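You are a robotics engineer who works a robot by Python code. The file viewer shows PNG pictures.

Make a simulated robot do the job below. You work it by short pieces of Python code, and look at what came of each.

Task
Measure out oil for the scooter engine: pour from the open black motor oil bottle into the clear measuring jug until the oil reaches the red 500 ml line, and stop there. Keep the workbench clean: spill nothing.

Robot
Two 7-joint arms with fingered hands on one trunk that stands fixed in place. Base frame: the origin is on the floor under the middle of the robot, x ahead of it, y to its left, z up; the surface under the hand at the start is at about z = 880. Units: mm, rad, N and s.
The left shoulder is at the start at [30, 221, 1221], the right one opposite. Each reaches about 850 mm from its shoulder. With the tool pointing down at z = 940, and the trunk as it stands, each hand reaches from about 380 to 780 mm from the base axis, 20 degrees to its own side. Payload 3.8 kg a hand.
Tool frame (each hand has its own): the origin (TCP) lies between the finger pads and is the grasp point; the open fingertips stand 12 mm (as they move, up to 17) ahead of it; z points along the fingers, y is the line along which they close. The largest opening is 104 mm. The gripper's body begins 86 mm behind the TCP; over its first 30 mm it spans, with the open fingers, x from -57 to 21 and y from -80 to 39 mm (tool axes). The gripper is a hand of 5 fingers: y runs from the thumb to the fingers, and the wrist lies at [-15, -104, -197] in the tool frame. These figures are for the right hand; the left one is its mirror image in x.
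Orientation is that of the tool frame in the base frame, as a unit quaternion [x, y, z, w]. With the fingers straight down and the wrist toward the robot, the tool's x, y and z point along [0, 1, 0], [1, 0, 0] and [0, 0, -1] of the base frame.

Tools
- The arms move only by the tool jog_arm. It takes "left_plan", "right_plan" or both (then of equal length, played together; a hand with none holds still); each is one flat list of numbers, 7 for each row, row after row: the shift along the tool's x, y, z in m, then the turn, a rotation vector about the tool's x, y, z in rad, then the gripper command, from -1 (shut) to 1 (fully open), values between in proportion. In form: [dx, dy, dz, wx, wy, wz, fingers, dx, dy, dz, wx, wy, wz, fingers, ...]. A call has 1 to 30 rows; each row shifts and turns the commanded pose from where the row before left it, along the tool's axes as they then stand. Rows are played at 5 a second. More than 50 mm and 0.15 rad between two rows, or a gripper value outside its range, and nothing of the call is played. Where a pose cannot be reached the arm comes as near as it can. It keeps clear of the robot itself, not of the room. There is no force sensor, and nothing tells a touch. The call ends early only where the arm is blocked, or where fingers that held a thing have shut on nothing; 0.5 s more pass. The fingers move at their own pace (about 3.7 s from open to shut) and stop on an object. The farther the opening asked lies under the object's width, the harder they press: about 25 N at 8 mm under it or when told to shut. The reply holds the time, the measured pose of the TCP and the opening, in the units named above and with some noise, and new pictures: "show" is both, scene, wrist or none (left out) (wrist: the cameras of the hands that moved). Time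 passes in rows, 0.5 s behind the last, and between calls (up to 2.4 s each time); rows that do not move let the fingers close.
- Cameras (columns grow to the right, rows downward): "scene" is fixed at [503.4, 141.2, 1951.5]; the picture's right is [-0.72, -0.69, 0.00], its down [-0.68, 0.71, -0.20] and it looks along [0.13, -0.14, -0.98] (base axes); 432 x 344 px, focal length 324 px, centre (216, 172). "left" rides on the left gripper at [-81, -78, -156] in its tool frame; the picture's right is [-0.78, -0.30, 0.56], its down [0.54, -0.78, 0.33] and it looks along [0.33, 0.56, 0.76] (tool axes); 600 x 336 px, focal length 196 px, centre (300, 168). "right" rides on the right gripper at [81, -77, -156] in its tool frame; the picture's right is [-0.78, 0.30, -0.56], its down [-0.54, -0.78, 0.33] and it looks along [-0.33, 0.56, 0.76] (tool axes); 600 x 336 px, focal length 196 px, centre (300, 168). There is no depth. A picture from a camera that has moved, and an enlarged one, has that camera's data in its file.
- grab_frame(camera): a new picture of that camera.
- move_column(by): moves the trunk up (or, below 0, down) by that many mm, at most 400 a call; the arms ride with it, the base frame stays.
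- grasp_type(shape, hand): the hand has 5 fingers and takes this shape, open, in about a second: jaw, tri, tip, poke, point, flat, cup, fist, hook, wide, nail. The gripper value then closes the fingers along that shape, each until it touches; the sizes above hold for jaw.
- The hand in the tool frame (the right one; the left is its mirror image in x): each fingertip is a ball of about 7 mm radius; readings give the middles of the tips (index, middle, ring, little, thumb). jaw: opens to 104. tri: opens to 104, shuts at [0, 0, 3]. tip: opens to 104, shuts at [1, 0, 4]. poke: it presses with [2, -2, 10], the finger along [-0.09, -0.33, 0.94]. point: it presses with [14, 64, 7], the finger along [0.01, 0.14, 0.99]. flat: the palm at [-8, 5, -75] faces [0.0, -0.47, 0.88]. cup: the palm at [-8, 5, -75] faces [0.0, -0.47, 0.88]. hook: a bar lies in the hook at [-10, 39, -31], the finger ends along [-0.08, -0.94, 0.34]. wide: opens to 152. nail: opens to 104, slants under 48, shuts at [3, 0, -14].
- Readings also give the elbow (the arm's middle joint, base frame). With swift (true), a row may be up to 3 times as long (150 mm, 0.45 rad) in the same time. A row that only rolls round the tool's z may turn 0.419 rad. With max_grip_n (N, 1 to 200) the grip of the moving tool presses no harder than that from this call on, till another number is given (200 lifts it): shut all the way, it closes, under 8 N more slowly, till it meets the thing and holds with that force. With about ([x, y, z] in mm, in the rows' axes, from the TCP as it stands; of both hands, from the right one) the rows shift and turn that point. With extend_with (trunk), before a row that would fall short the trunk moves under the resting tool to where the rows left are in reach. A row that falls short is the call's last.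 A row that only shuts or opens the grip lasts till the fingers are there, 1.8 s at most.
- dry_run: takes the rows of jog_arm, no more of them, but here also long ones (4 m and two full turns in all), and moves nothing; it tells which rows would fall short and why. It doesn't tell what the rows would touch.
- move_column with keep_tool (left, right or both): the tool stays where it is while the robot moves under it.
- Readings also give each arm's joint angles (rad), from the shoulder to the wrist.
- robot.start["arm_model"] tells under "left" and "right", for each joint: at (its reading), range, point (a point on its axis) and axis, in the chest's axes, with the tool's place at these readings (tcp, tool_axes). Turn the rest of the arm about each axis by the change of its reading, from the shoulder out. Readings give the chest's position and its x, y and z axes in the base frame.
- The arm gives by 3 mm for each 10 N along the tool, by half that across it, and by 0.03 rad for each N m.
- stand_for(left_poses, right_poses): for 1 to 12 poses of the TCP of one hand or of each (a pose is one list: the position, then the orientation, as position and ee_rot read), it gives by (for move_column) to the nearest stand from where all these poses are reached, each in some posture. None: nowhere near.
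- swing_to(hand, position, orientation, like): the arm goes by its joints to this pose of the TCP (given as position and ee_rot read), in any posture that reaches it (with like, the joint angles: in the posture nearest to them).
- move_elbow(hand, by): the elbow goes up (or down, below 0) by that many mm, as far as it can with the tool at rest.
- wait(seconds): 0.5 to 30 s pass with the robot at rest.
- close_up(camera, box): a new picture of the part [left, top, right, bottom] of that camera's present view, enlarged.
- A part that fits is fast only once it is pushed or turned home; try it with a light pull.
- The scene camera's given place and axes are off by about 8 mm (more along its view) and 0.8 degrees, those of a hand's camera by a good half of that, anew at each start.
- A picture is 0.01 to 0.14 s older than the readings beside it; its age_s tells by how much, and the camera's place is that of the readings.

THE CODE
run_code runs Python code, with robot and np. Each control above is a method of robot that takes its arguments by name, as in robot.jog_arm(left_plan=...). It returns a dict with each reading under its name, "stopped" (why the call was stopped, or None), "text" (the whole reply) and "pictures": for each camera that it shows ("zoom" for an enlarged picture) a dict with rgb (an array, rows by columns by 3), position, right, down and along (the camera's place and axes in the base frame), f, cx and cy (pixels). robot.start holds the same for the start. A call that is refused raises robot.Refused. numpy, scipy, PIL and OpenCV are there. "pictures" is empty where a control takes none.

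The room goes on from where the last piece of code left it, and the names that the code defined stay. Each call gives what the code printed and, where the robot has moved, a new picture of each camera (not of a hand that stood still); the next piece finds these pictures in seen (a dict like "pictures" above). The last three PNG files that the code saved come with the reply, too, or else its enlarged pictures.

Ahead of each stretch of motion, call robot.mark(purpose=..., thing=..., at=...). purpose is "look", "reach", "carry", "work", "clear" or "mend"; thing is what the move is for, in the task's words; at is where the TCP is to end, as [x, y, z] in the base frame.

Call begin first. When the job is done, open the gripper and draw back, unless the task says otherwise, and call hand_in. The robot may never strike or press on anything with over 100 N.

Request:
begin()

```text
The code runs in /workdir/runs/start0.
clock: 0.0
left_position: [496.8, 216.9, 1300.7]
left_ee_rot: [0.707, 0.708, 0.0, 0.0]
left_gripper_width: 103.5
left_shape: jaw
left_fingertips: [[-6.2, 57.6, 3.6], [11.2, 58.3, 4.9], [28.2, 59.9, -0.4], [43.2, 56.7, -19.6], [0.1, -58.8, 1.8]]
left_joint angles: [1.634, 0.705, -0.679, 1.695, 1.098, -2.011, 0.66]
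left_elbow: [265.7, 397.5, 1243.4]
right_position: [533.3, -172.5, 1239.9]
right_ee_rot: [0.707, 0.707, -0.001, 0.0]
right_gripper_width: 103.4
right_shape: jaw
right_fingertips: [[6.0, 58.6, 2.5], [-11.4, 59.1, 3.5], [-28.0, 58.1, 0.0], [-42.7, 56.9, -19.6], [-0.2, -59.5, 2.5]]
right_joint angles: [1.798, 0.782, -1.138, 1.695, -1.901, 1.682, -2.321]
right_elbow: [254.9, -409.8, 1268.2]
trunk travel left (down, up): [-295.0, 161.0]
chest position: [-10.1, 0.5, 1223.1]
chest axes: [[0.9976, 0.0, -0.0699], [0.0, 1.0, 0.0], [0.0699, 0.0, 0.9976]]
at 0 s; pictures: scene, right, left
```

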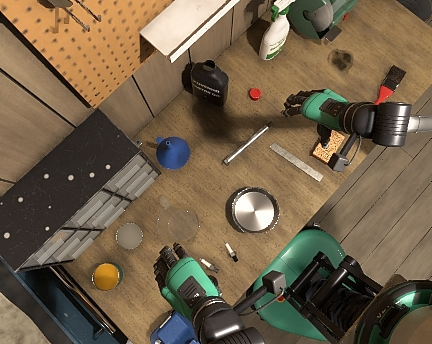

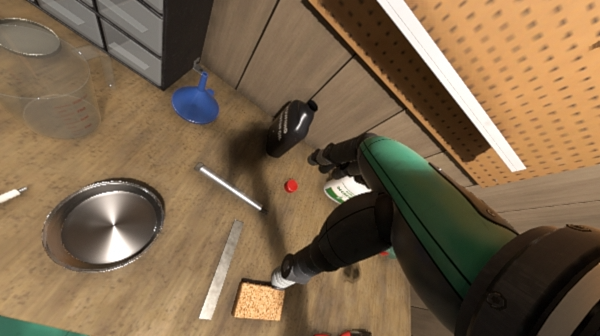

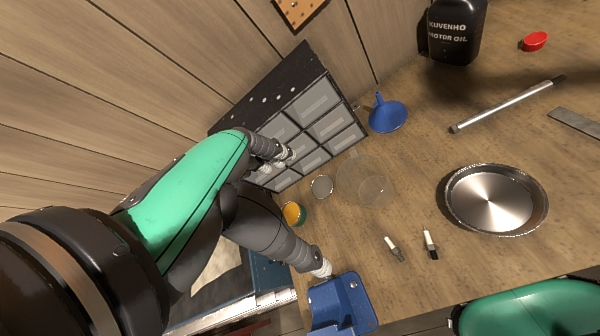

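```python
import json
from PIL import Image
print(robot.start.keys())
print(robot.start['arm_model'])
for k,v in robot.start['pictures'].items():
    print(k,{a:b for a,b in v.items() if a!='rgb'})
Z={}
def cu(name,cam,box):
    r=robot.close_up(camera=cam,box=box)
    p=r['pictures']['zoom']; Z[name]=p
    Image.fromarray(p['rgb']).save(name+'.png')
    print(name,p['rgb'].shape,{a:b for a,b in p.items() if a!='rgb'})
    return p
cu('s_bottle','scene',[175,48,247,120])
cu('s_jug','scene',[140,185,212,257])
cu('s_all','scene',[100,40,320,280])
```

```text
dict_keys(['stopped', 'text', 'clock', 'left_position', 'left_ee_rot', 'left_gripper_width', 'left_shape', 'left_fingertips', 'left_joint angles', 'left_elbow', 'right_position', 'right_ee_rot', 'right_gripper_width', 'right_shape', 'right_fingertips', 'right_joint angles', 'right_elbow', 'trunk travel left (down, up)', 'chest position', 'chest axes', 'pictures', 'arm_model'])
{'left': {'at': [1.63415, 0.70546, -0.67858, 1.69471, 1.09781, -2.0101, 0.66026], 'range': [[-1.15192, 2.96706], [-0.40143, 2.56563], [-2.56563, 2.56563], [0.03491, 2.51327], [-2.86234, 2.86234], [-2.00713, 2.00713], [-3.00197, 3.00197]], 'point': [[39.7, 152.1, 0.2], [39.7, 221.1, 0.2], [106.2, 277.9, 4.5], [272.1, 396.3, 38.1], [323.0, 355.4, 125.4], [381.0, 231.7, 301.8], [417.1, 231.7, 260.3]], 'axis': [[0.0, -1.0, 0.0], [-0.0635, 0.0, 0.998], [-0.7598, -0.6483, -0.0484], [0.5435, -0.5927, -0.5944], [-0.26, 0.5544, -0.7906], [-0.4629, -0.7901, -0.4019], [-0.6564, 0.0009, 0.7544]], 'slides': [False, False, False, False, False, False, False], 'tcp': [499.0, 216.5, 112.3], 'tool_axes': [[0.0002, 1.0, -0.001], [0.9975, -0.0001, 0.0702], [0.0702, -0.001, -0.9975]]}, 'right': {'at': [1.79856, 0.78173, -1.13743, 1.69454, -1.89979, 1.68302, -2.32094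], 'range': [[-1.15192, 2.96706], [-0.40143, 2.56563], [-2.56563, 2.56563], [0.03491, 2.51327], [-2.86234, 2.86234], [-2.00713, 2.00713], [-3.00197, 3.00197]], 'point': [[39.7, -152.1, 0.2], [39.7, -221.1, 0.2], [100.2, -282.8, 14.3], [257.2, -407.8, 63.5], [325.4, -349.9, 125.8], [423.3, -187.9, 243.8], [459.3, -188.0, 202.3]], 'axis': [[0.0, -1.0, 0.0], [0.226, 0.0, -0.9741], [0.6913, -0.7045, 0.1604], [-0.4933, -0.298, 0.8172], [0.4386, 0.7261, 0.5295], [-0.5515, 0.6827, -0.4794], [0.6559, -0.0001, -0.7548]], 'slides': [False, False, False, False, False, False, False], 'tcp': [541.2, -172.9, 54.4], 'tool_axes': [[0.001, 1.0, 0.0007], [0.9976, -0.001, 0.0696], [0.0696, 0.0006, -0.9976]]}}
scene {'position': array([ 503.4,  141.2, 1951.5]), 'right': array([-0.7238, -0.69  ,  0.    ]), 'down': array([-0.6768,  0.7099, -0.195 ]), 'along': array([ 0.1345, -0.1411, -0.9808]), 'f': 324.5, 'cx': 216.0, 'cy': 172.0, 'age_s': 0.039}
right {'position': array([ 456.9,  -92.2, 1396. ]), 'right': array([ 0.2951, -0.7771,  0.5559]), 'down': array([-0.778 , -0.5332, -0.3323]), 'along': array([ 0.5547, -0.3344, -0.7619]), 'f': 196.1, 'cx': 300.0, 'cy': 168.0, 'age_s': 0.029}
left {'position': array([ 419.6,  135.7, 1456.4]), 'right': array([-0.2964, -0.7762, -0.5564]), 'down': array([-0.7762,  0.5352, -0.3331]), 'along': array([ 0.5563,  0.3332, -0.7613]), 'f': 196.1, 'cx': 300.0, 'cy': 168.0, 'age_s': 0.04}
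s_bottle (344, 432, 3) {'position': array([ 503.4,  141.2, 1951.5]), 'right': array([-0.7238, -0.69  ,  0.    ]), 'down': array([-0.6768,  0.7099, -0.195 ]), 'along': array([ 0.1345, -0.1411, -0.9808]), 'f': 1550.4, 'cx': 239.9, 'cy': 592.4, 'age_s': 0.039}
s_jug (344, 432, 3) {'position': array([ 503.4,  141.2, 1951.5]), 'right': array([-0.7238, -0.69  ,  0.    ]), 'down': array([-0.6768,  0.7099, -0.195 ]), 'along': array([ 0.1345, -0.1411, -0.9808]), 'f': 1550.4, 'cx': 407.1, 'cy': -62.1, 'age_s': 0.039}
s_all (344, 432, 3) {'position': array([ 503.4,  141.2, 1951.5]), 'right': array([-0.7238, -0.69  ,  0.    ]), 'down': array([-0.6768,  0.7099, -0.195 ]), 'along': array([ 0.1345, -0.1411, -0.9808]), 'f': 465.1, 'cx': 224.6, 'cy': 189.2, 'age_s': 0.039}
at 0 s; pictures: s_bottle.png, s_jug.png, s_all.png
```

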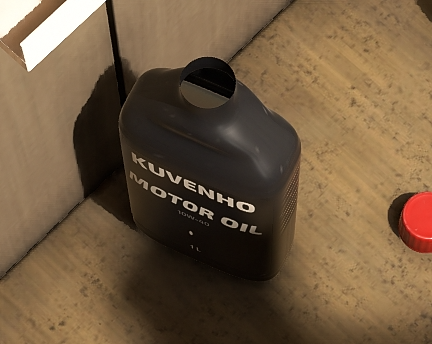

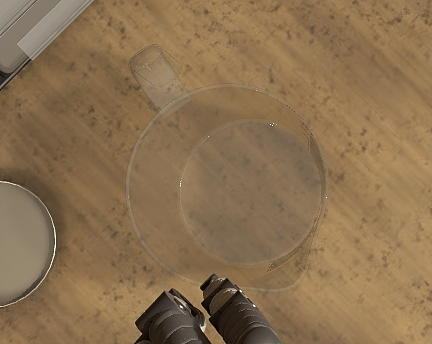

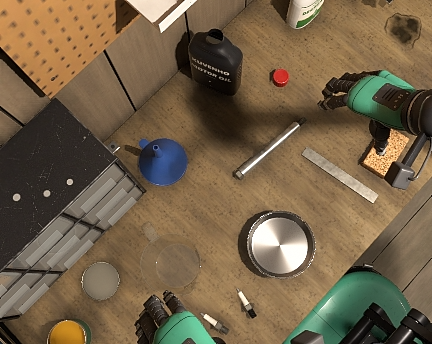

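```python
cu('r_jug','right',[0,5,180,145])
cu('r_bottle','right',[235,85,345,165])
cu('l_jug','left',[310,135,420,215])
```

```text
r_jug (336, 600, 3) {'position': array([ 456.9,  -92.2, 1396. ]), 'right': array([ 0.2951, -0.7771,  0.5559]), 'down': array([-0.778 , -0.5332, -0.3323]), 'along': array([ 0.5547, -0.3344, -0.7619]), 'f': 470.6, 'cx': 720.0, 'cy': 391.2, 'age_s': 0.029}
r_bottle (336, 600, 3) {'position': array([ 456.9,  -92.2, 1396. ]), 'right': array([ 0.2951, -0.7771,  0.5559]), 'down': array([-0.778 , -0.5332, -0.3323]), 'along': array([ 0.5547, -0.3344, -0.7619]), 'f': 823.6, 'cx': 342.0, 'cy': 348.6, 'age_s': 0.029}
l_jug (336, 600, 3) {'position': array([ 419.6,  135.7, 1456.4]), 'right': array([-0.2964, -0.7762, -0.5564]), 'down': array([-0.7762,  0.5352, -0.3331]), 'along': array([ 0.5563,  0.3332, -0.7613]), 'f': 823.6, 'cx': 27.0, 'cy': 138.6, 'age_s': 0.04}
at 0 s; pictures: r_jug.png, r_bottle.png, l_jug.png
```

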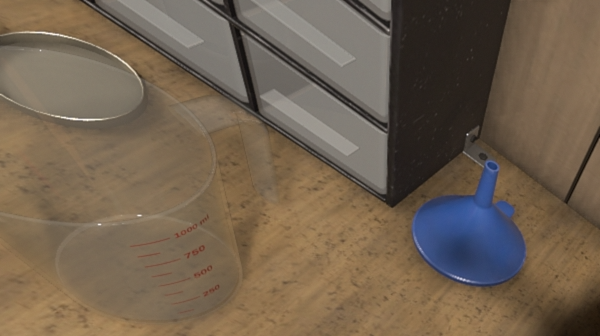

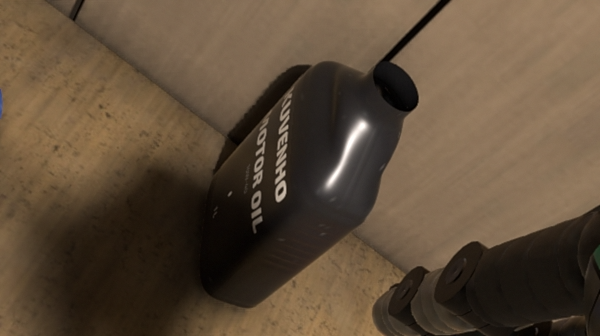

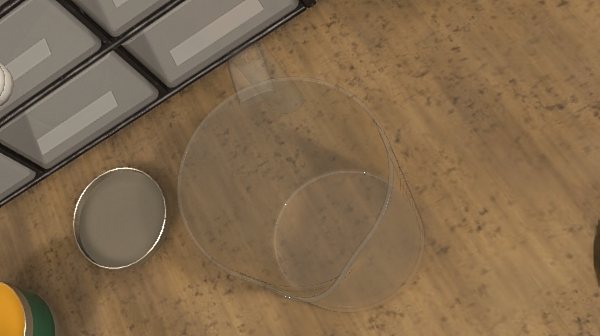

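```python
cu('l_bottle','left',[390,0,520,75])
cu('r_jug2','right',[20,75,120,140])
Image.fromarray(robot.start['pictures']['scene']['rgb']).resize((1296,1032),Image.LANCZOS).save('scene3.png')
```

```text
l_bottle (336, 600, 3) {'position': array([ 419.6,  135.7, 1456.4]), 'right': array([-0.2964, -0.7762, -0.5564]), 'down': array([-0.7762,  0.5352, -0.3331]), 'along': array([ 0.5563,  0.3332, -0.7613]), 'f': 878.5, 'cx': -394.4, 'cy': 752.6, 'age_s': 0.04}
r_jug2 (336, 600, 3) {'position': array([ 456.9,  -92.2, 1396. ]), 'right': array([ 0.2951, -0.7771,  0.5559]), 'down': array([-0.778 , -0.5332, -0.3323]), 'along': array([ 0.5547, -0.3344, -0.7619]), 'f': 1013.7, 'cx': 1488.9, 'cy': 480.7, 'age_s': 0.029}
at 0 s; pictures: l_bottle.png, r_jug2.png, scene3.png
```

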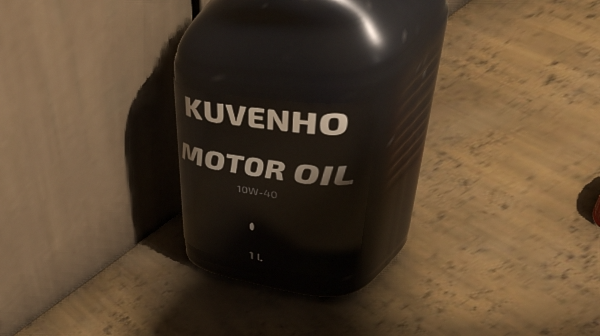

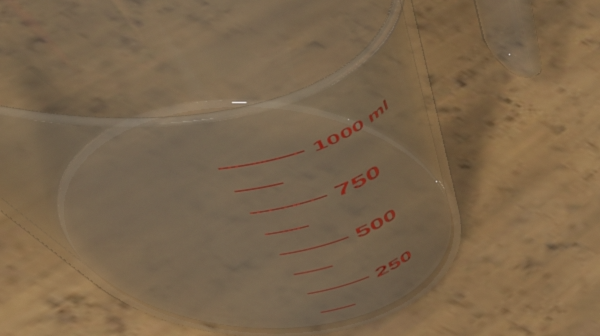

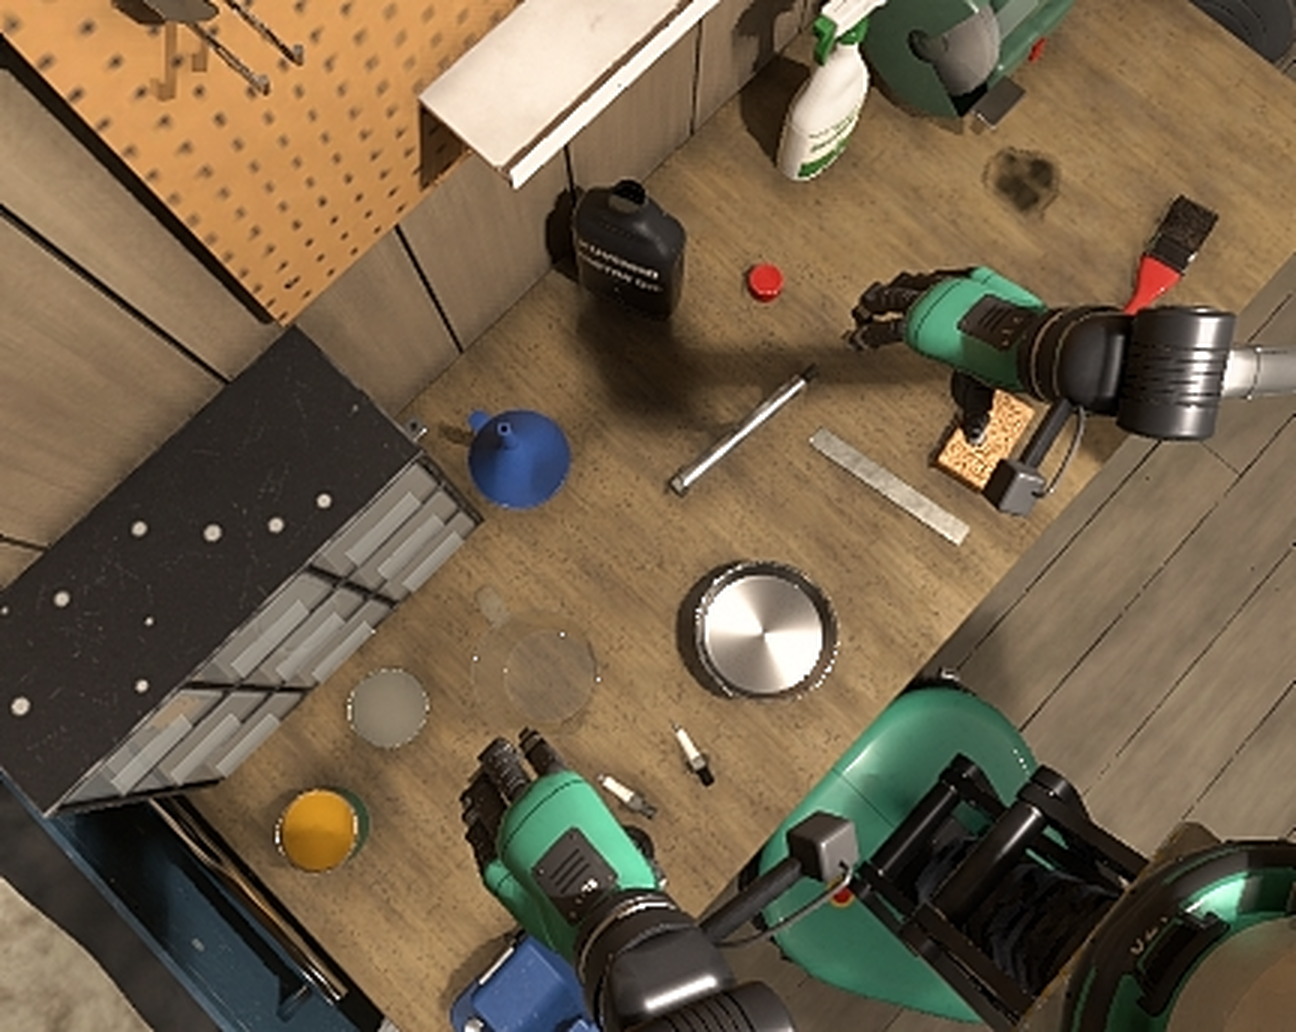

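```python
from scipy.spatial.transform import Rotation as Rot
from scipy.optimize import least_squares
import cv2
np.set_printoptions(precision=3,suppress=True,linewidth=160)
P0=robot.start['pictures']
def ray(p,u,v):
    d=np.array(p['along'])+np.array(p['right'])*(u-p['cx'])/p['f']+np.array(p['down'])*(v-p['cy'])/p['f']
    return np.array(p['position'],float),d/np.linalg.norm(d)
def onz(p,u,v,z):
    o,d=ray(p,u,v); return o+d*(z-o[2])/d[2]
def tri(*obs):
    A=np.zeros((3,3));b=np.zeros(3);rs=[ray(*o) for o in obs]
    for o,d in rs:
        M=np.eye(3)-np.outer(d,d);A+=M;b+=M@o
    x=np.linalg.solve(A,b)
    return x,[float(np.linalg.norm(np.cross(x-o,d))) for o,d in rs]
def proj(p,X):
    X=np.atleast_2d(X)-p['position']
    z=X@p['along']
    return np.c_[p['cx']+p['f']*(X@p['right'])/z,p['cy']+p['f']*(X@p['down'])/z]
S,Rc,Lc=P0['scene'],P0['right'],P0['left']
print('cap',tri((S,255,94),(Rc,292,186),(Lc,535,41)))
print('mouth',tri((Z['s_bottle'],208,81),(Z['r_bottle'],397,86)))
print('dish',tri((S,255,211),(Rc,113,226),(Lc,490,202)))
print('funnel tip',tri((S,168,143),(Z['r_jug'],492,166),(Lc,377,93)))
print('drop on label',tri((Z['s_bottle'],190.5,233),(Z['r_bottle'],229.5,193),(Z['l_bottle'],252,226)))
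print('jug bottom', tri((Z['s_jug'],252,191),(Z['l_jug'],350,238),(Z['r_jug'],150,268)))
print('jug top', tri((Z['s_jug'],227,186),(Z['l_jug'],286,184)))
for n,uv in dict(wall1=(135,141),wall2=(185,89),wall3=(250,25),edge1=(430,83),edge2=(315,222),edge3=(253,285),drawer=(160.5,173),drawer2=(75,259),lid=(129,236),can=(110,277),funnel=(173,153),spray=(268,52),sponge=(328,148),plug1=(231,251),plug2=(210,265),rod1=(226,163),rod2=(271,124)).items():
    print(n,onz(S,*uv,880))
```

```text
cap (array([ 744.097, -304.786,  895.569]), [3.0092206477025303, 3.2931506569352598, 3.7257367895089257])
mouth (array([ 849.659, -194.886, 1100.215]), [0.6577600701742714, 0.6577600701742098])
dish (array([471.825,  -2.058, 895.716]), [4.7232284990929045, 0.8312524976041201, 4.556491876748024])
funnel tip (array([ 800.758,   41.282, 1012.501]), [2.81703543523539, 2.914334507846705, 3.4331625432255453])
drop on label (array([ 846.16 , -165.187,  938.781]), [2.420042108367455, 2.2535798126553397, 3.5025134616415188])
jug bottom (array([606.37 , 186.225, 896.351]), [2.569644407417241, 3.3512953524686298, 1.6976317728923807])
jug top (array([ 602.863,  188.041, 1039.879]), [0.6025713036564238, 0.6025713036565377])
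wall1 [926.386 100.348 880.   ]
wall2 [ 937.05  -154.333  880.   ]
wall3 [ 941.93  -501.106  880.   ]
edge1 [ 321.753 -772.604  880.   ]
edge2 [ 301.359 -115.559  880.   ]
edge3 [315.697 169.228 880.   ]
drawer [783.129 118.381 880.   ]
drawer2 [780.898 503.223 880.   ]
lid [708.469 334.529 880.   ]
can [659.356 463.501 880.   ]
funnel [801.886  40.356 880.   ]
spray [ 820.354 -465.119  880.   ]
sponge [ 431.04  -337.521  880.   ]
plug1 [436.996 141.024 880.   ]
plug2 [455.768 218.834 880.   ]
rod1 [647.27  -58.791 880.   ]
rod2 [ 629.391 -267.449  880.   ]
at 0 s; pictures: none, as the robot has not moved
```

```python
def big(name,k=2,gamma=1.0,pts=None,lines=None,out=None,grid=False):
    p=Z[name] if isinstance(name,str) else name
    im=(255*(p['rgb']/255.)**gamma).astype(np.uint8)
    im=cv2.resize(im,None,fx=k,fy=k,interpolation=cv2.INTER_CUBIC)
    if lines is not None:
        for L in lines:
            uv=proj(p,L)*k
            cv2.polylines(im,[np.round(uv*16).astype(np.int32)],False,(0,255,0),1,cv2.LINE_AA,4)
    if pts is not None:
        for uv in proj(p,pts)*k:
            cv2.circle(im,tuple(int(round(c)) for c in uv),3,(255,0,255),-1)
    Image.fromarray(im).save((out or (name+'_b'))+'.png')
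cu('s_bottle2','scene',[181,55,238,112])
big('s_bottle2',3,0.5);big('r_bottle',2,0.5);big('l_bottle',2,0.5)
```

```text
s_bottle2 (344, 432, 3) {'position': array([ 503.4,  141.2, 1951.5]), 'right': array([-0.724, -0.69 ,  0.   ]), 'down': array([-0.677,  0.71 , -0.195]), 'along': array([ 0.135, -0.141, -0.981]), 'f': 1958.4, 'cx': 255.2, 'cy': 706.1, 'age_s': 0.039}
at 0 s; pictures: s_bottle2_b.png, r_bottle_b.png, l_bottle_b.png
```

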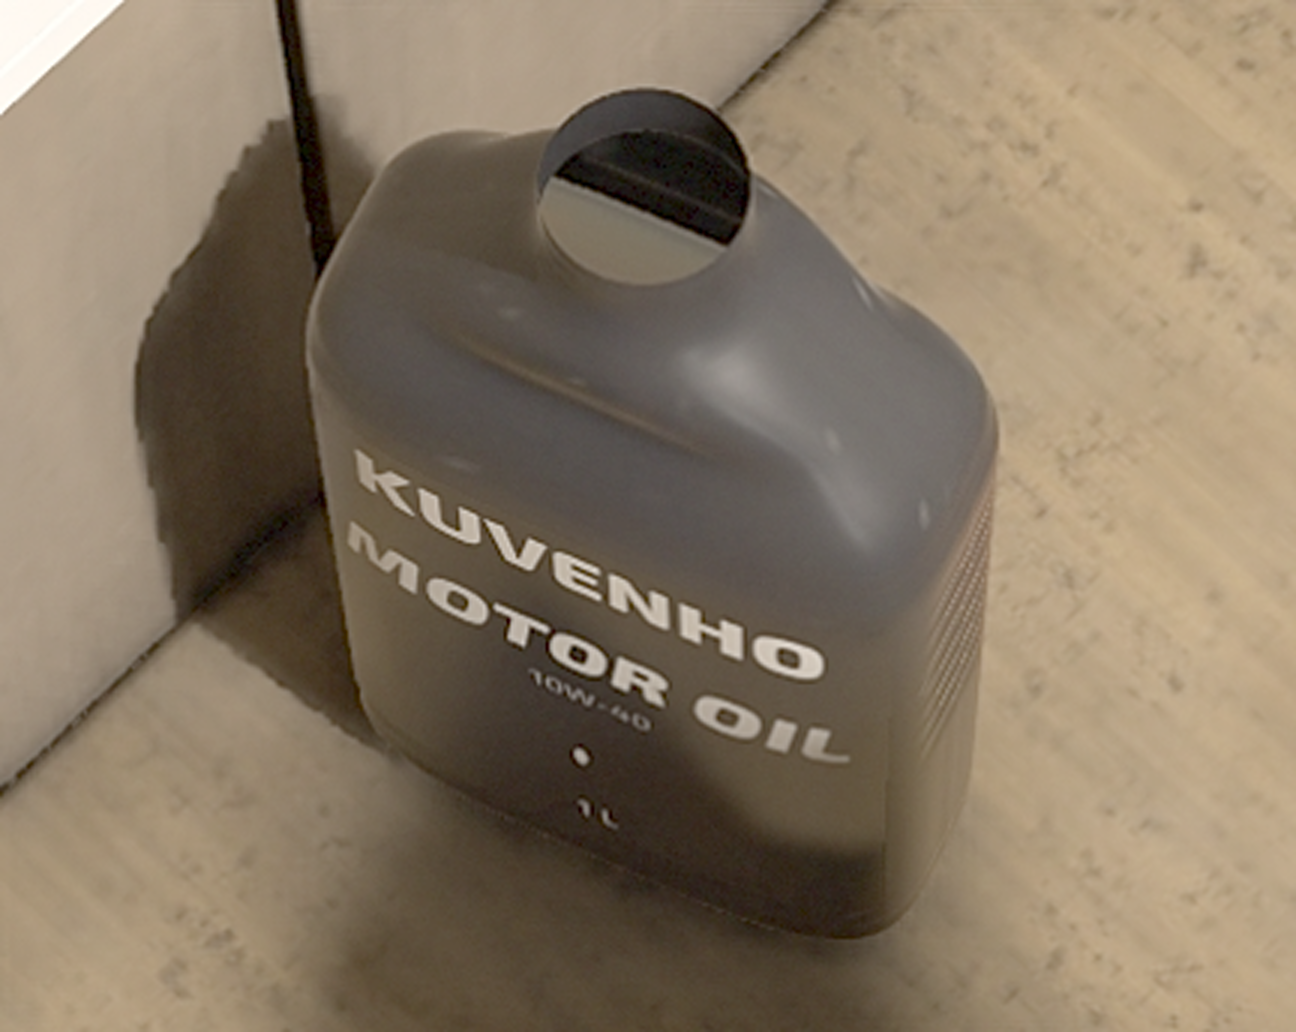

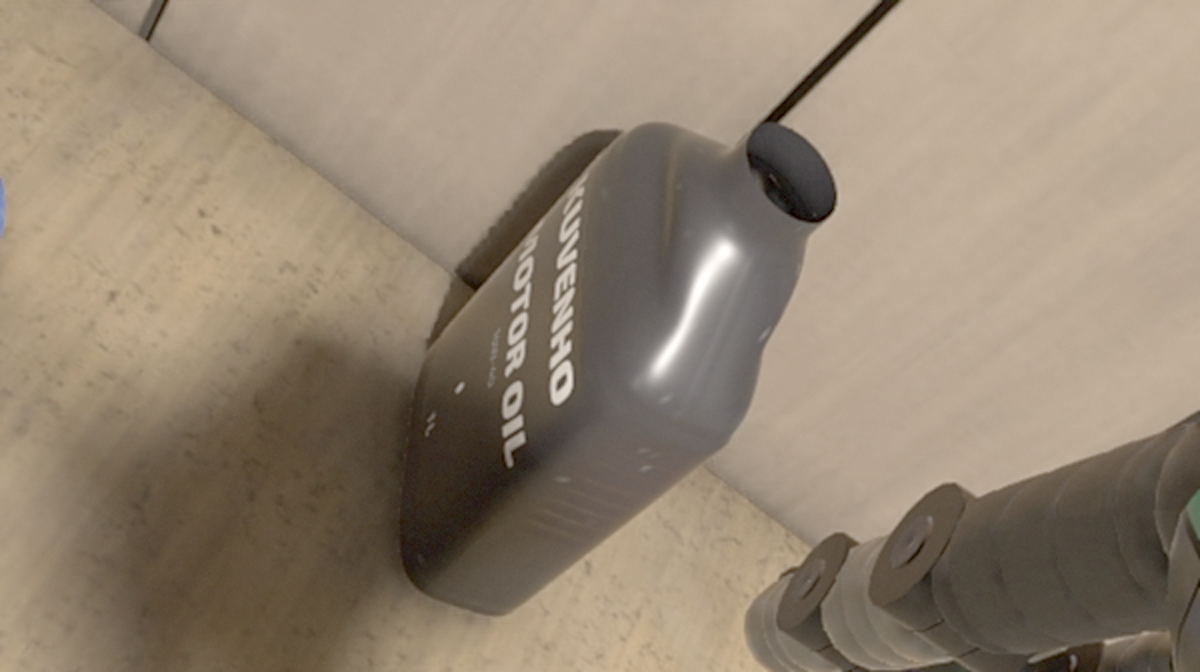

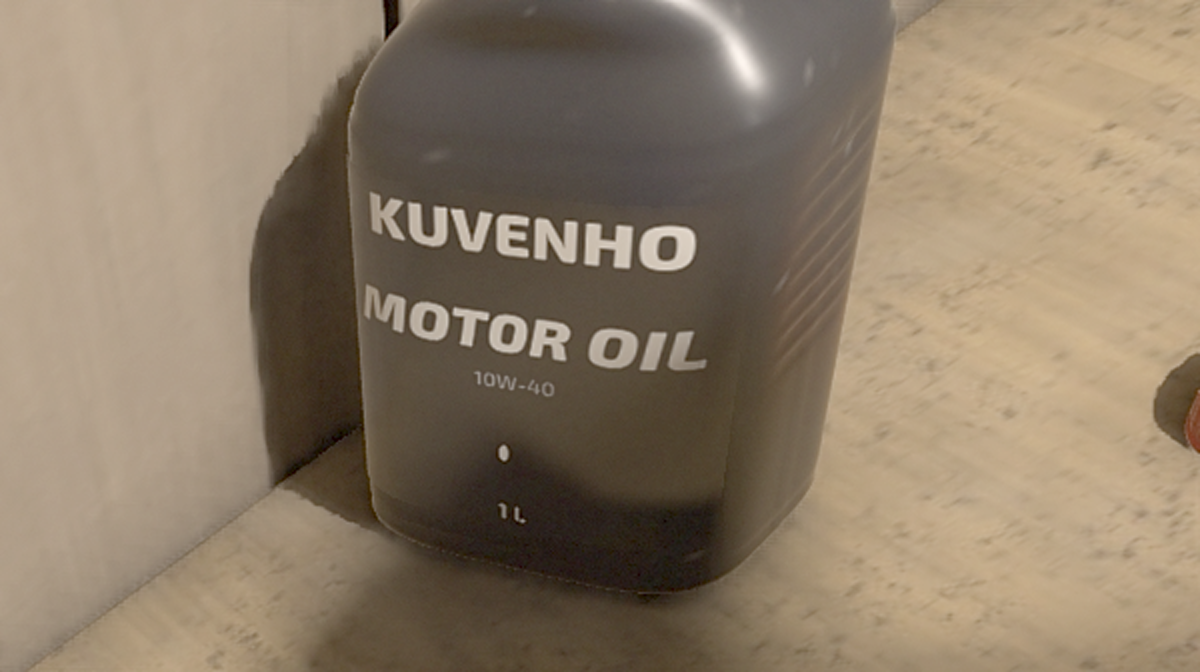

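```python
feat={'KO':((791,658),(562,386),(668,247)),'MO1':((458,598),(526,277),(431,321)),'MO2':((577,657),(517,335),(507,335)),'OO':((725,719),(513,402),(613,348)),'drop':((581,755),(460,387),(504,453)),'Lend':((848,759),(507,467),(706,367))}
for k,(a,b,c) in feat.items():
    print(k,tri((Z['s_bottle2'],a[0]/3,a[1]/3),(Z['r_bottle'],b[0]/2,b[1]/2),(Z['l_bottle'],c[0]/2,c[1]/2)))
# high-res mosaics of the three views
def mosaic(cam,k=3):
    p0=robot.grab_frame(camera=cam)['pictures'][cam]
    H,W=p0['rgb'].shape[:2]
    out=np.zeros((H*k,W*k,3),np.uint8)
    for i in range(k):
        for j in range(k):
            p=robot.close_up(camera=cam,box=[W*j/k,H*i/k,W*(j+1)/k,H*(i+1)/k])['pictures']['zoom']
            s=p0['f']*k/p['f']
            M=np.array([[s,0,p0['cx']*k-s*p['cx']+0.5*s-0.5],[0,s,p0['cy']*k-s*p['cy']+0.5*s-0.5]])
            w=cv2.warpAffine(p['rgb'],M,(W*k,H*k),borderMode=cv2.BORDER_REPLICATE)
            out[H*i:H*(i+1),W*j:W*(j+1)]=w[H*i:H*(i+1),W*j:W*(j+1)]
    q=dict(p0);q.update(rgb=out,f=p0['f']*k,cx=p0['cx']*k,cy=p0['cy']*k)
    return q
M0={c:mosaic(c) for c in ['scene','right','left']}
for c in M0: Image.fromarray(M0[c]['rgb']).save('m_'+c+'.png')
```

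```text
KO (array([ 807.947, -180.714, 1012.713]), [2.9440666417958257, 2.6100684513471206, 4.306097734528936])
MO1 (array([ 868.979, -160.041,  979.635]), [2.4423613626210674, 2.7500833008387313, 3.7038504385669215])
MO2 (array([ 846.349, -166.857,  978.797]), [2.6439141147044687, 2.7746136016399365, 4.2243748783144355])
OO (array([ 818.648, -175.859,  980.488]), [2.6838256336863444, 2.7761080661709823, 3.91469163736423])
drop (array([ 846.371, -165.674,  938.177]), [2.6547027139146486, 2.3765270966512912, 3.7928436486927506])
Lend (array([ 799.12 , -186.163,  974.973]), [2.878303409654669, 1.8407436747897592, 3.833848575450094])
at 0 s; pictures: m_scene.png, m_right.png, m_left.png
```

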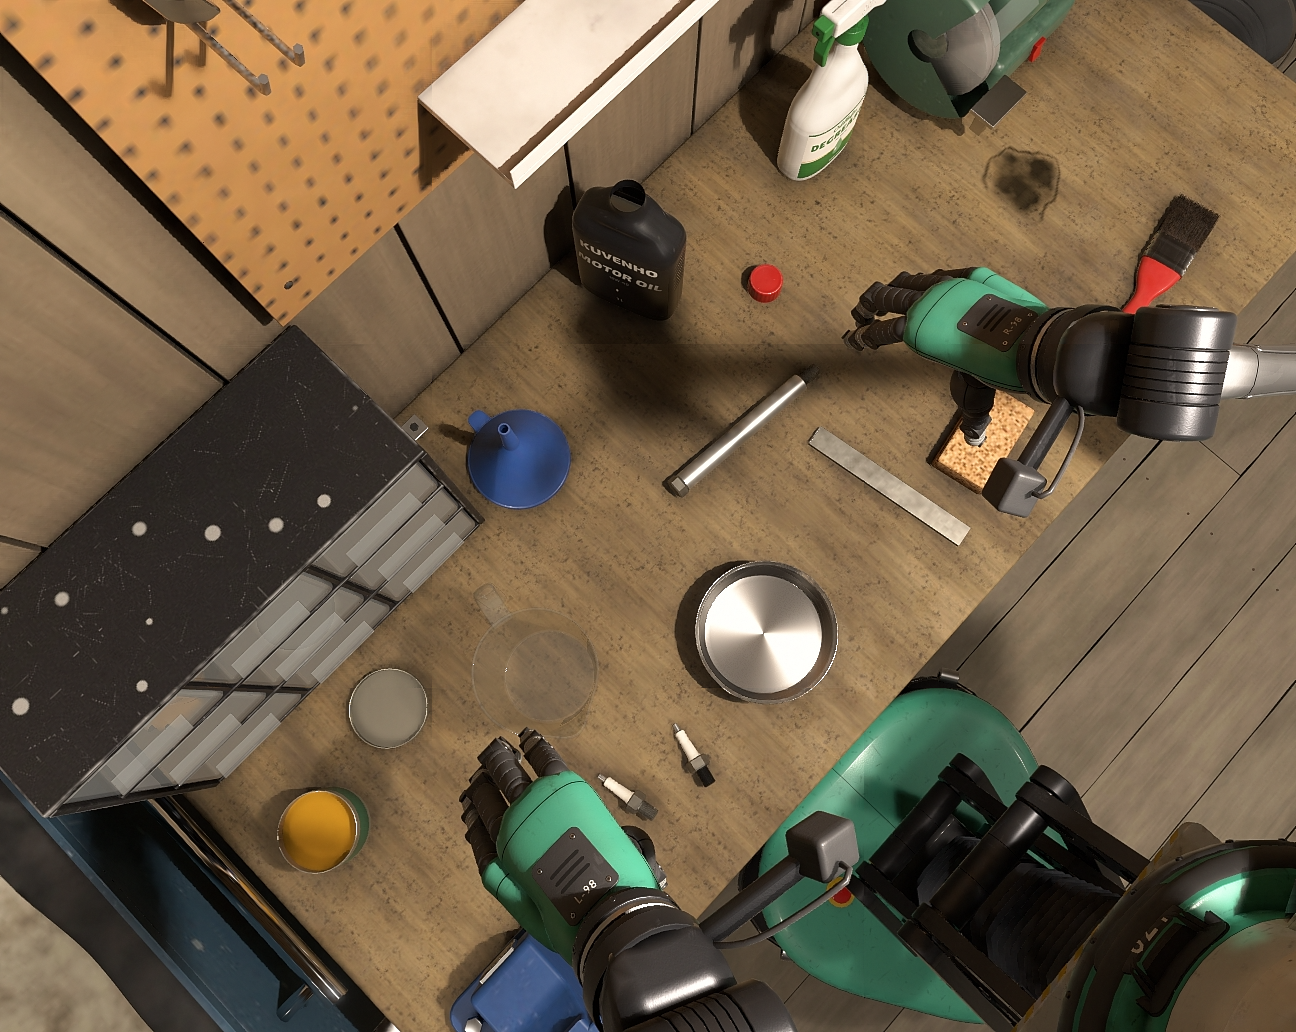

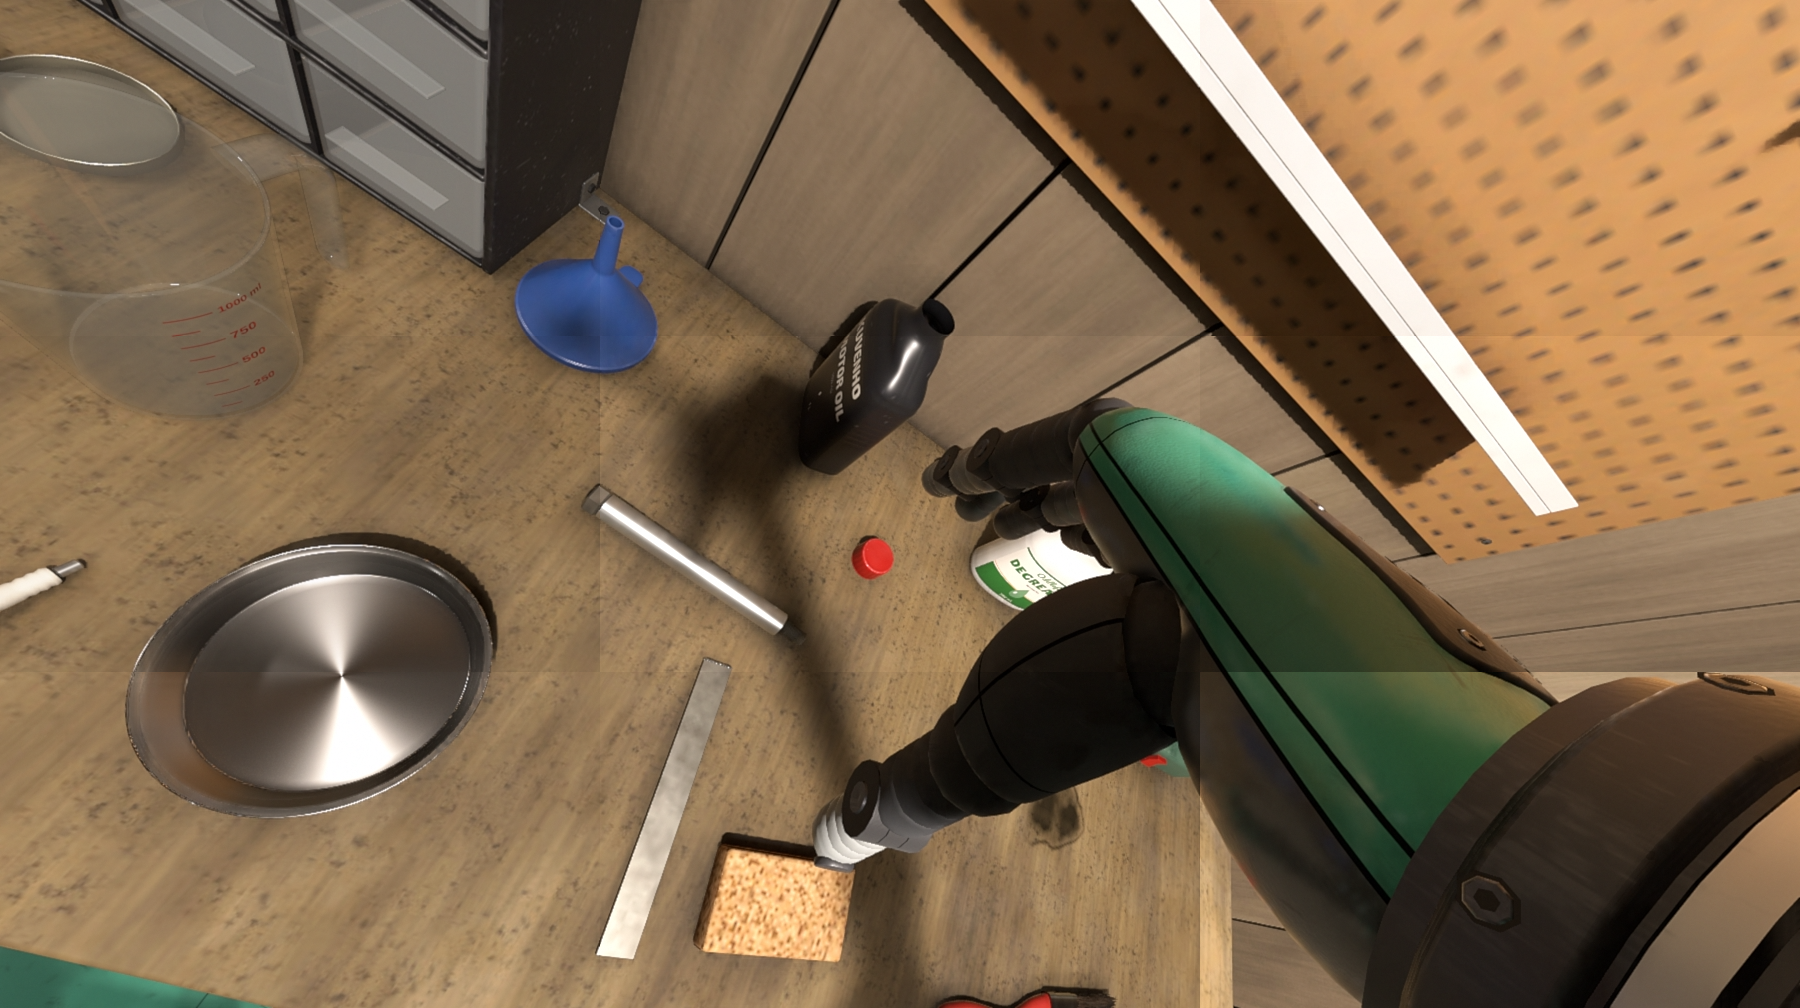

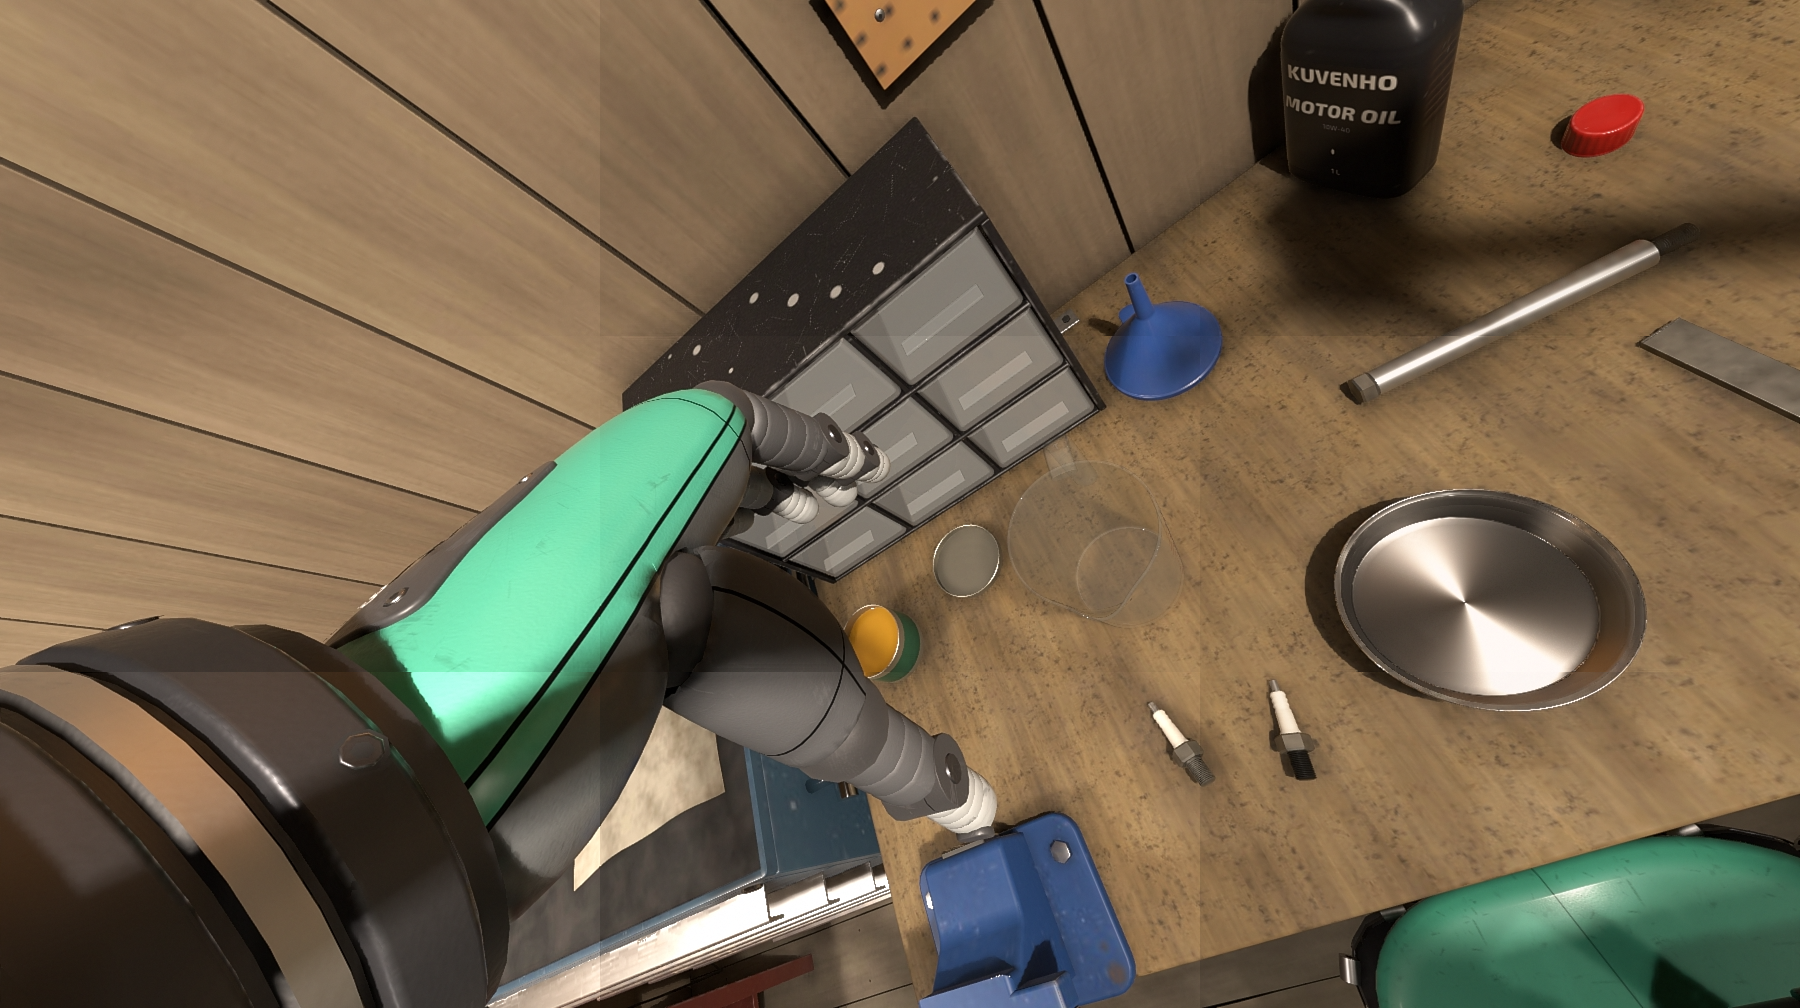

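```python
def ortho(p,z=880,x0=300,x1=940,y0=-600,y1=500,res=1.0):
    xs=np.arange(x1,x0,-res);ys=np.arange(y1,y0,-res)
    X,Y=np.meshgrid(xs,ys,indexing='ij')
    uv=proj(p,np.c_[X.ravel(),Y.ravel(),np.full(X.size,z)]).reshape(X.shape+(2,)).astype(np.float32)-0.5
    return cv2.remap(p['rgb'],uv[...,0],uv[...,1],cv2.INTER_LINEAR),X,Y
def hp(im):
    g=np.log(cv2.cvtColor(im,cv2.COLOR_RGB2GRAY).astype(np.float32)+10)
    return cv2.GaussianBlur(g,(0,0),1.0)-cv2.GaussianBlur(g,(0,0),5)
def match(pa,pb,h=22,s=30,step=30,thr=0.6):
    A,X,Y=ortho(pa);B,_,_=ortho(pb);a=hp(A);b=hp(B);out=[]
    for i in range(h+s,a.shape[0]-h-s,step):
        for j in range(h+s,a.shape[1]-h-s,step):
            t=a[i-h:i+h+1,j-h:j+h+1]
            if np.abs(t).max()>0.3 or t.std()<0.005: continue
            r=cv2.matchTemplate(b[i-h-s:i+h+s+1,j-h-s:j+h+s+1],t,cv2.TM_CCOEFF_NORMED)
            _,m,_,(u,v)=cv2.minMaxLoc(r)
            if m>thr and 0<u<2*s and 0<v<2*s:
                du=0.5*(r[v,u-1]-r[v,u+1])/(r[v,u-1]-2*m+r[v,u+1]);dv=0.5*(r[v-1,u]-r[v+1,u])/(r[v-1,u]-2*m+r[v+1,u])
                xa=np.array([X[i,j],Y[i,j],880]);xb=xa-np.array([v-s+dv,u-s+du,0])
                out.append((proj(pa,xa)[0],proj(pb,xb)[0],xa,xb-xa))
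    return out
mt={('scene','right'):match(M0['scene'],M0['right']),('scene','left'):match(M0['scene'],M0['left']),('left','right'):match(M0['left'],M0['right'])}
for k,v in mt.items(): print(k,len(v),np.median([m[3] for m in v],0),np.std([m[3] for m in v],0))
def corr(p,c):
    # c: correction in the camera's own axes (shift mm, rotvec)
    R=np.c_[p['right'],p['down'],p['along']];R2=R@Rot.from_rotvec(c[3:6]).as_matrix()
    q=dict(p);q.update(position=np.array(p['position'])+R@c[:3],right=R2[:,0],down=R2[:,1],along=R2[:,2]);return q
names=['scene','right','left']
pts3=[[('scene',Z['s_bottle2'],a[0]/3,a[1]/3),('right',Z['r_bottle'],b[0]/2,b[1]/2),('left',Z['l_bottle'],c[0]/2,c[1]/2)] for a,b,c in feat.values()]
pts3+=[[('scene',M0['scene'],503.5,429),('right',M0['right'],615,222),('left',M0['left'],1131.5,279)],
[('scene',M0['scene'],324,501),('left',M0['left'],878.5,268.5)],[('scene',M0['scene'],276.5,525),('left',M0['left'],836,292)],[('scene',M0['scene'],212.5,533),('left',M0['left'],793,300.5)],[('scene',M0['scene'],139.5,528.5),('left',M0['left'],754,298.5)],[('scene',M0['scene'],62,599),('left',M0['left'],696.5,350)],
[('scene',Z['s_bottle2'],645/3,187/3),('right',Z['r_bottle'],792/2,172/2)]]
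def resid(x):
    C={n:x[6*i:6*i+6] for i,n in enumerate(names)};zt=x[18];r=[]
    for (a,b),v in mt.items():
        pa,pb=corr(M0[a],C[a]),corr(M0[b],C[b])
        for ua,ub,_,_ in v: r+=list((onz(pa,*ua,zt)-onz(pb,*ub,zt))[:2]/0.7)
    for ob in pts3:
        r+=list(np.array(tri(*[(corr(p,C[n]),u,v) for n,p,u,v in ob])[1])/0.4)
    r+=list(C['scene'][:3]/np.array([5,5,9]))+list(C['scene'][3:]/0.009)
    for n in names[1:]: r+=list(C[n][:3]/3)+list(C[n][3:]/0.005)
    r.append((zt-880)/3)
    return np.array(r)
x0=np.zeros(19);x0[18]=880
sol=least_squares(resid,x0,loss='soft_l1',f_scale=1.5,x_scale=np.r_[np.tile([1,1,1,.001,.001,.001],3),1])
print(sol.x[:18].reshape(3,6),sol.x[18],np.median(np.abs(sol.fun)),sol.fun[-55:])
CC={n:sol.x[6*i:6*i+6] for i,n in enumerate(names)}
```

```text
('scene', 'right') 180 [ 6.136 -0.029  0.   ] [3.889 3.678 0.   ]
('scene', 'left') 182 [10.036  3.032  0.   ] [5.665 4.891 0.   ]
('left', 'right') 152 [-3.274 -2.663  0.   ] [4.234 5.895 0.   ]
[[ 179.585    4.64   571.853   -0.001    0.001    0.002]
 [ -33.241   -2.757   -4.946   -0.       0.       0.   ]
 [ 185.074 -100.857    5.175   -0.      -0.      -0.001]] 1375.3201214885382 0.014330945104755903 [  0.043  -0.01    0.044   0.008   0.004   0.006   0.019   0.009   0.015   0.022   0.019   0.021   0.023   0.011   0.017   0.007   0.015   0.021   0.019
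   0.024   0.027   0.017   0.017   0.017   0.02    0.02    0.019   0.019   0.021   0.021   0.021   0.021   0.03    0.03    0.001   0.001  35.917   0.928
  63.539  -0.088   0.06    0.217 -11.08   -0.919  -1.649  -0.029   0.036   0.04   61.691 -33.619   1.725  -0.059  -0.021  -0.189 165.107]
at 0 s; pictures: none, as the robot has not moved
```

```python
def resid2(x):
    r=resid(x);d=r[:-19];d=np.sign(d)*np.sqrt(2*(np.sqrt(1+d*d)-1))
    sc=(1951.5-880)/(corr(M0['scene'],x[:6])['position'][2]-x[18])
    return np.r_[d*sc*0.7,r[-19:]]
sol=least_squares(resid2,x0,x_scale=np.r_[np.tile([1,1,1,.001,.001,.001],3),1])
print(sol.x[:18].reshape(3,6),sol.x[18],np.median(np.abs(sol.fun)),sol.fun[-55:])
CC={n:sol.x[6*i:6*i+6] for i,n in enumerate(names)}
for ob in pts3: print(tri(*[(corr(p,CC[n]),u,v) for n,p,u,v in ob]))
# check with the robot's own fingertips seen from the scene camera
for h in ['left','right']:
    st=robot.start;R=Rot.from_quat(st[h+'_ee_rot']).as_matrix()
    T=np.array(st[h+'_position'])+np.array(st[h+'_fingertips'])@R.T
    print(h,proj(corr(M0['scene'],CC['scene']),T),proj(M0['scene'],T),proj(corr(M0[h],CC[h]),T))
```

```text
[[ -6.971  -6.913 -13.962   0.     -0.001   0.004]
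 [  0.63    0.282   0.774   0.002   0.004   0.001]
 [ -2.809   1.241  -6.393  -0.001   0.001  -0.004]] 872.3115674058664 0.08921576866357209 [ 0.26   0.278  0.188  0.345  0.566  0.801  0.323  0.354  0.251  0.566  1.121  1.248  0.587  0.509  0.459  0.433  0.394  0.344  0.911  1.034  0.352  0.395
  0.447  0.66   0.025  0.025  0.104  0.104  0.145  0.145  0.338  0.338  0.042  0.042  0.472  0.472 -1.394 -1.383 -1.551  0.04  -0.147  0.465  0.21   0.094
  0.258  0.392  0.861  0.288 -0.936  0.414 -2.131 -0.202  0.264 -0.815 -2.563]
(array([ 821.545, -188.182, 1002.971]), [0.20729345934162818, 0.35728763438420685, 0.5413405728876066])
(array([ 884.832, -167.087,  968.593]), [0.19390083061390737, 0.21339204993941388, 0.1487246974516506])
(array([ 861.416, -174.074,  967.766]), [0.3573755395860611, 0.8452887871216864, 0.9847610420694316])
(array([ 832.691, -183.266,  969.65 ]), [0.37250187865904855, 0.31664945260889105, 0.28246411138659755])
(array([ 861.515, -172.922,  925.799]), [0.2647802473399336, 0.23907581090140473, 0.20704598168123087])
(array([ 812.406, -193.794,  964.146]), [0.6387461299054042, 0.7556626437079815, 0.21185657148849596])
(array([ 815.679,   40.637, 1000.594]), [0.23988695791138429, 0.2745330686871535, 0.4275988309958399])
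(array([ 823.563,  205.326, 1179.814]), [0.014568782820306247, 0.01456878282032385])
(array([ 837.02 ,  245.984, 1180.122]), [0.061106371074302064, 0.06110637107429247])
(array([ 870.478,  286.747, 1179.722]), [0.08493523356041584, 0.0849352335602623])
(array([ 917.069,  325.707, 1179.518]), [0.20314630869782954, 0.20314630869785807])
(array([ 918.117,  406.63 , 1180.431]), [0.024690786443942663, 0.024690786443858574])
(array([ 867.14 , -201.608, 1089.798]), [0.291140133477091, 0.2911401334770044])
left [[533.98  739.588]
 [515.204 758.181]
 [494.288 776.089]
 [476.507 799.24 ]
 [653.947 872.586]] [[518.585 733.108]
 [499.291 752.023]
 [477.671 770.184]
 [458.879 793.623]
 [640.301 869.376]] [[881.807 470.688]
 [849.715 494.657]
 [808.988 509.73 ]
 [748.721 520.582]
 [976.921 792.682]]
right [[844.95  348.362]
 [858.671 333.313]
 [874.302 318.073]
 [893.56  296.103]
 [965.179 441.899]] [[838.967 336.877]
 [853.024 321.671]
 [868.992 306.203]
 [888.585 283.618]
 [960.865 432.439]] [[ 920.777  470.46 ]
 [ 954.156  495.366]
 [ 990.987  517.109]
 [1054.656  523.565]
 [ 817.97   815.078]]
at 0 s; pictures: none, as the robot has not moved
```

```python
for (a,b),v in mt.items():
    pa,pb=corr(M0[a],CC[a]),corr(M0[b],CC[b])
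    e=np.array([np.linalg.norm(onz(pa,*m[0],sol.x[18])-onz(pb,*m[1],sol.x[18])) for m in v])
    mt[(a,b)]=[m for m,ee in zip(v,e) if ee<0.9];print(len(v),len(mt[(a,b)]))
def resid2(x):
    r=resid(x);d=r[:-19]
    sc=(1951.5-880)/(corr(M0['scene'],x[:6])['position'][2]-x[18])
    return np.r_[d*sc*0.7,r[-19:]]
sol=least_squares(resid2,x0,x_scale=np.r_[np.tile([1,1,1,.001,.001,.001],3),1])
print(sol.x[:18].reshape(3,6)*[1,1,1,1000,1000,1000],sol.x[18],np.median(np.abs(sol.fun)),sol.fun[-19:])
CC={n:sol.x[6*i:6*i+6] for i,n in enumerate(names)}
for ob in pts3: print(tri(*[(corr(p,CC[n]),u,v) for n,p,u,v in ob]))
cu('s_lf','scene',[145,230,202,287]);cu('s_rf','scene',[275,85,340,155])
for h,n in [('left','s_lf'),('right','s_rf')]:
    st=robot.start;R=Rot.from_quat(st[h+'_ee_rot']).as_matrix()
    T=np.array(st[h+'_position'])+np.array(st[h+'_fingertips'])@R.T
    big(corr(Z[n],CC['scene']),2,0.6,pts=T,out=n+'_b')
```

```text
180 162
182 150
152 134
[[-5.321 -4.827  0.844  0.095 -0.239  4.489]
 [-2.665  0.115  1.853  1.542  3.498  1.677]
 [ 0.691  0.582 -3.721 -1.586  1.881 -3.223]] 880.4309860070784 0.0641276155039465 [-1.064 -0.965  0.094  0.011 -0.027  0.499 -0.888  0.038  0.618  0.308  0.7    0.335  0.23   0.194 -1.24  -0.317  0.376 -0.645  0.144]
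(array([ 813.329, -183.622, 1008.38 ]), [0.17923082604720636, 0.37889262428527537, 0.5432780726453358])
(array([ 875.237, -162.98 ,  974.709]), [0.24955647005064288, 0.253346563849779, 0.15170772206173222])
(array([ 852.32 , -169.815,  973.907]), [0.41073659667849166, 0.8457348771228749, 0.977546296215084])
(array([ 824.207, -178.806,  975.765]), [0.43438463187401044, 0.3524650449560551, 0.2993348638551863])
(array([ 852.369, -168.675,  932.851]), [0.21926973338669772, 0.21193383048064685, 0.19697132743120188])
(array([ 804.34 , -189.102,  970.396]), [0.5649045830699638, 0.6947366303630533, 0.21770114999970466])
(array([ 807.686,   40.381, 1006.105]), [0.2014299035764588, 0.22807081363976509, 0.39844449389615294])
(array([ 815.473,  201.596, 1181.748]), [0.06996143254933915, 0.06996143254929947])
(array([ 828.648,  241.362, 1182.05 ]), [0.018979100391639272, 0.01897910039162237])
(array([ 861.38 ,  281.216, 1181.648]), [0.0093391600977932, 0.009339160097626389])
(array([ 906.95 ,  319.293, 1181.427]), [0.12866374633760969, 0.12866374633736838])
(array([ 907.978,  398.426, 1182.357]), [0.08174907237322532, 0.08174907237309442])
(array([ 858.078, -196.806, 1093.234]), [0.17218550309755687, 0.17218550309771205])
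s_lf (344, 432, 3) {'position': array([ 503.4,  141.2, 1951.5]), 'right': array([-0.724, -0.69 ,  0.   ]), 'down': array([-0.677,  0.71 , -0.195]), 'along': array([ 0.135, -0.141, -0.981]), 'f': 1958.4, 'cx': 472.5, 'cy': -350.0, 'age_s': 0.039}
s_rf (344, 432, 3) {'position': array([ 503.4,  141.2, 1951.5]), 'right': array([-0.724, -0.69 ,  0.   ]), 'down': array([-0.677,  0.71 , -0.195]), 'along': array([ 0.135, -0.141, -0.981]), 'f': 1594.7, 'cx': -233.7, 'cy': 427.5, 'age_s': 0.039}
at 0 s; pictures: s_rf.png, s_lf_b.png, s_rf_b.png
```

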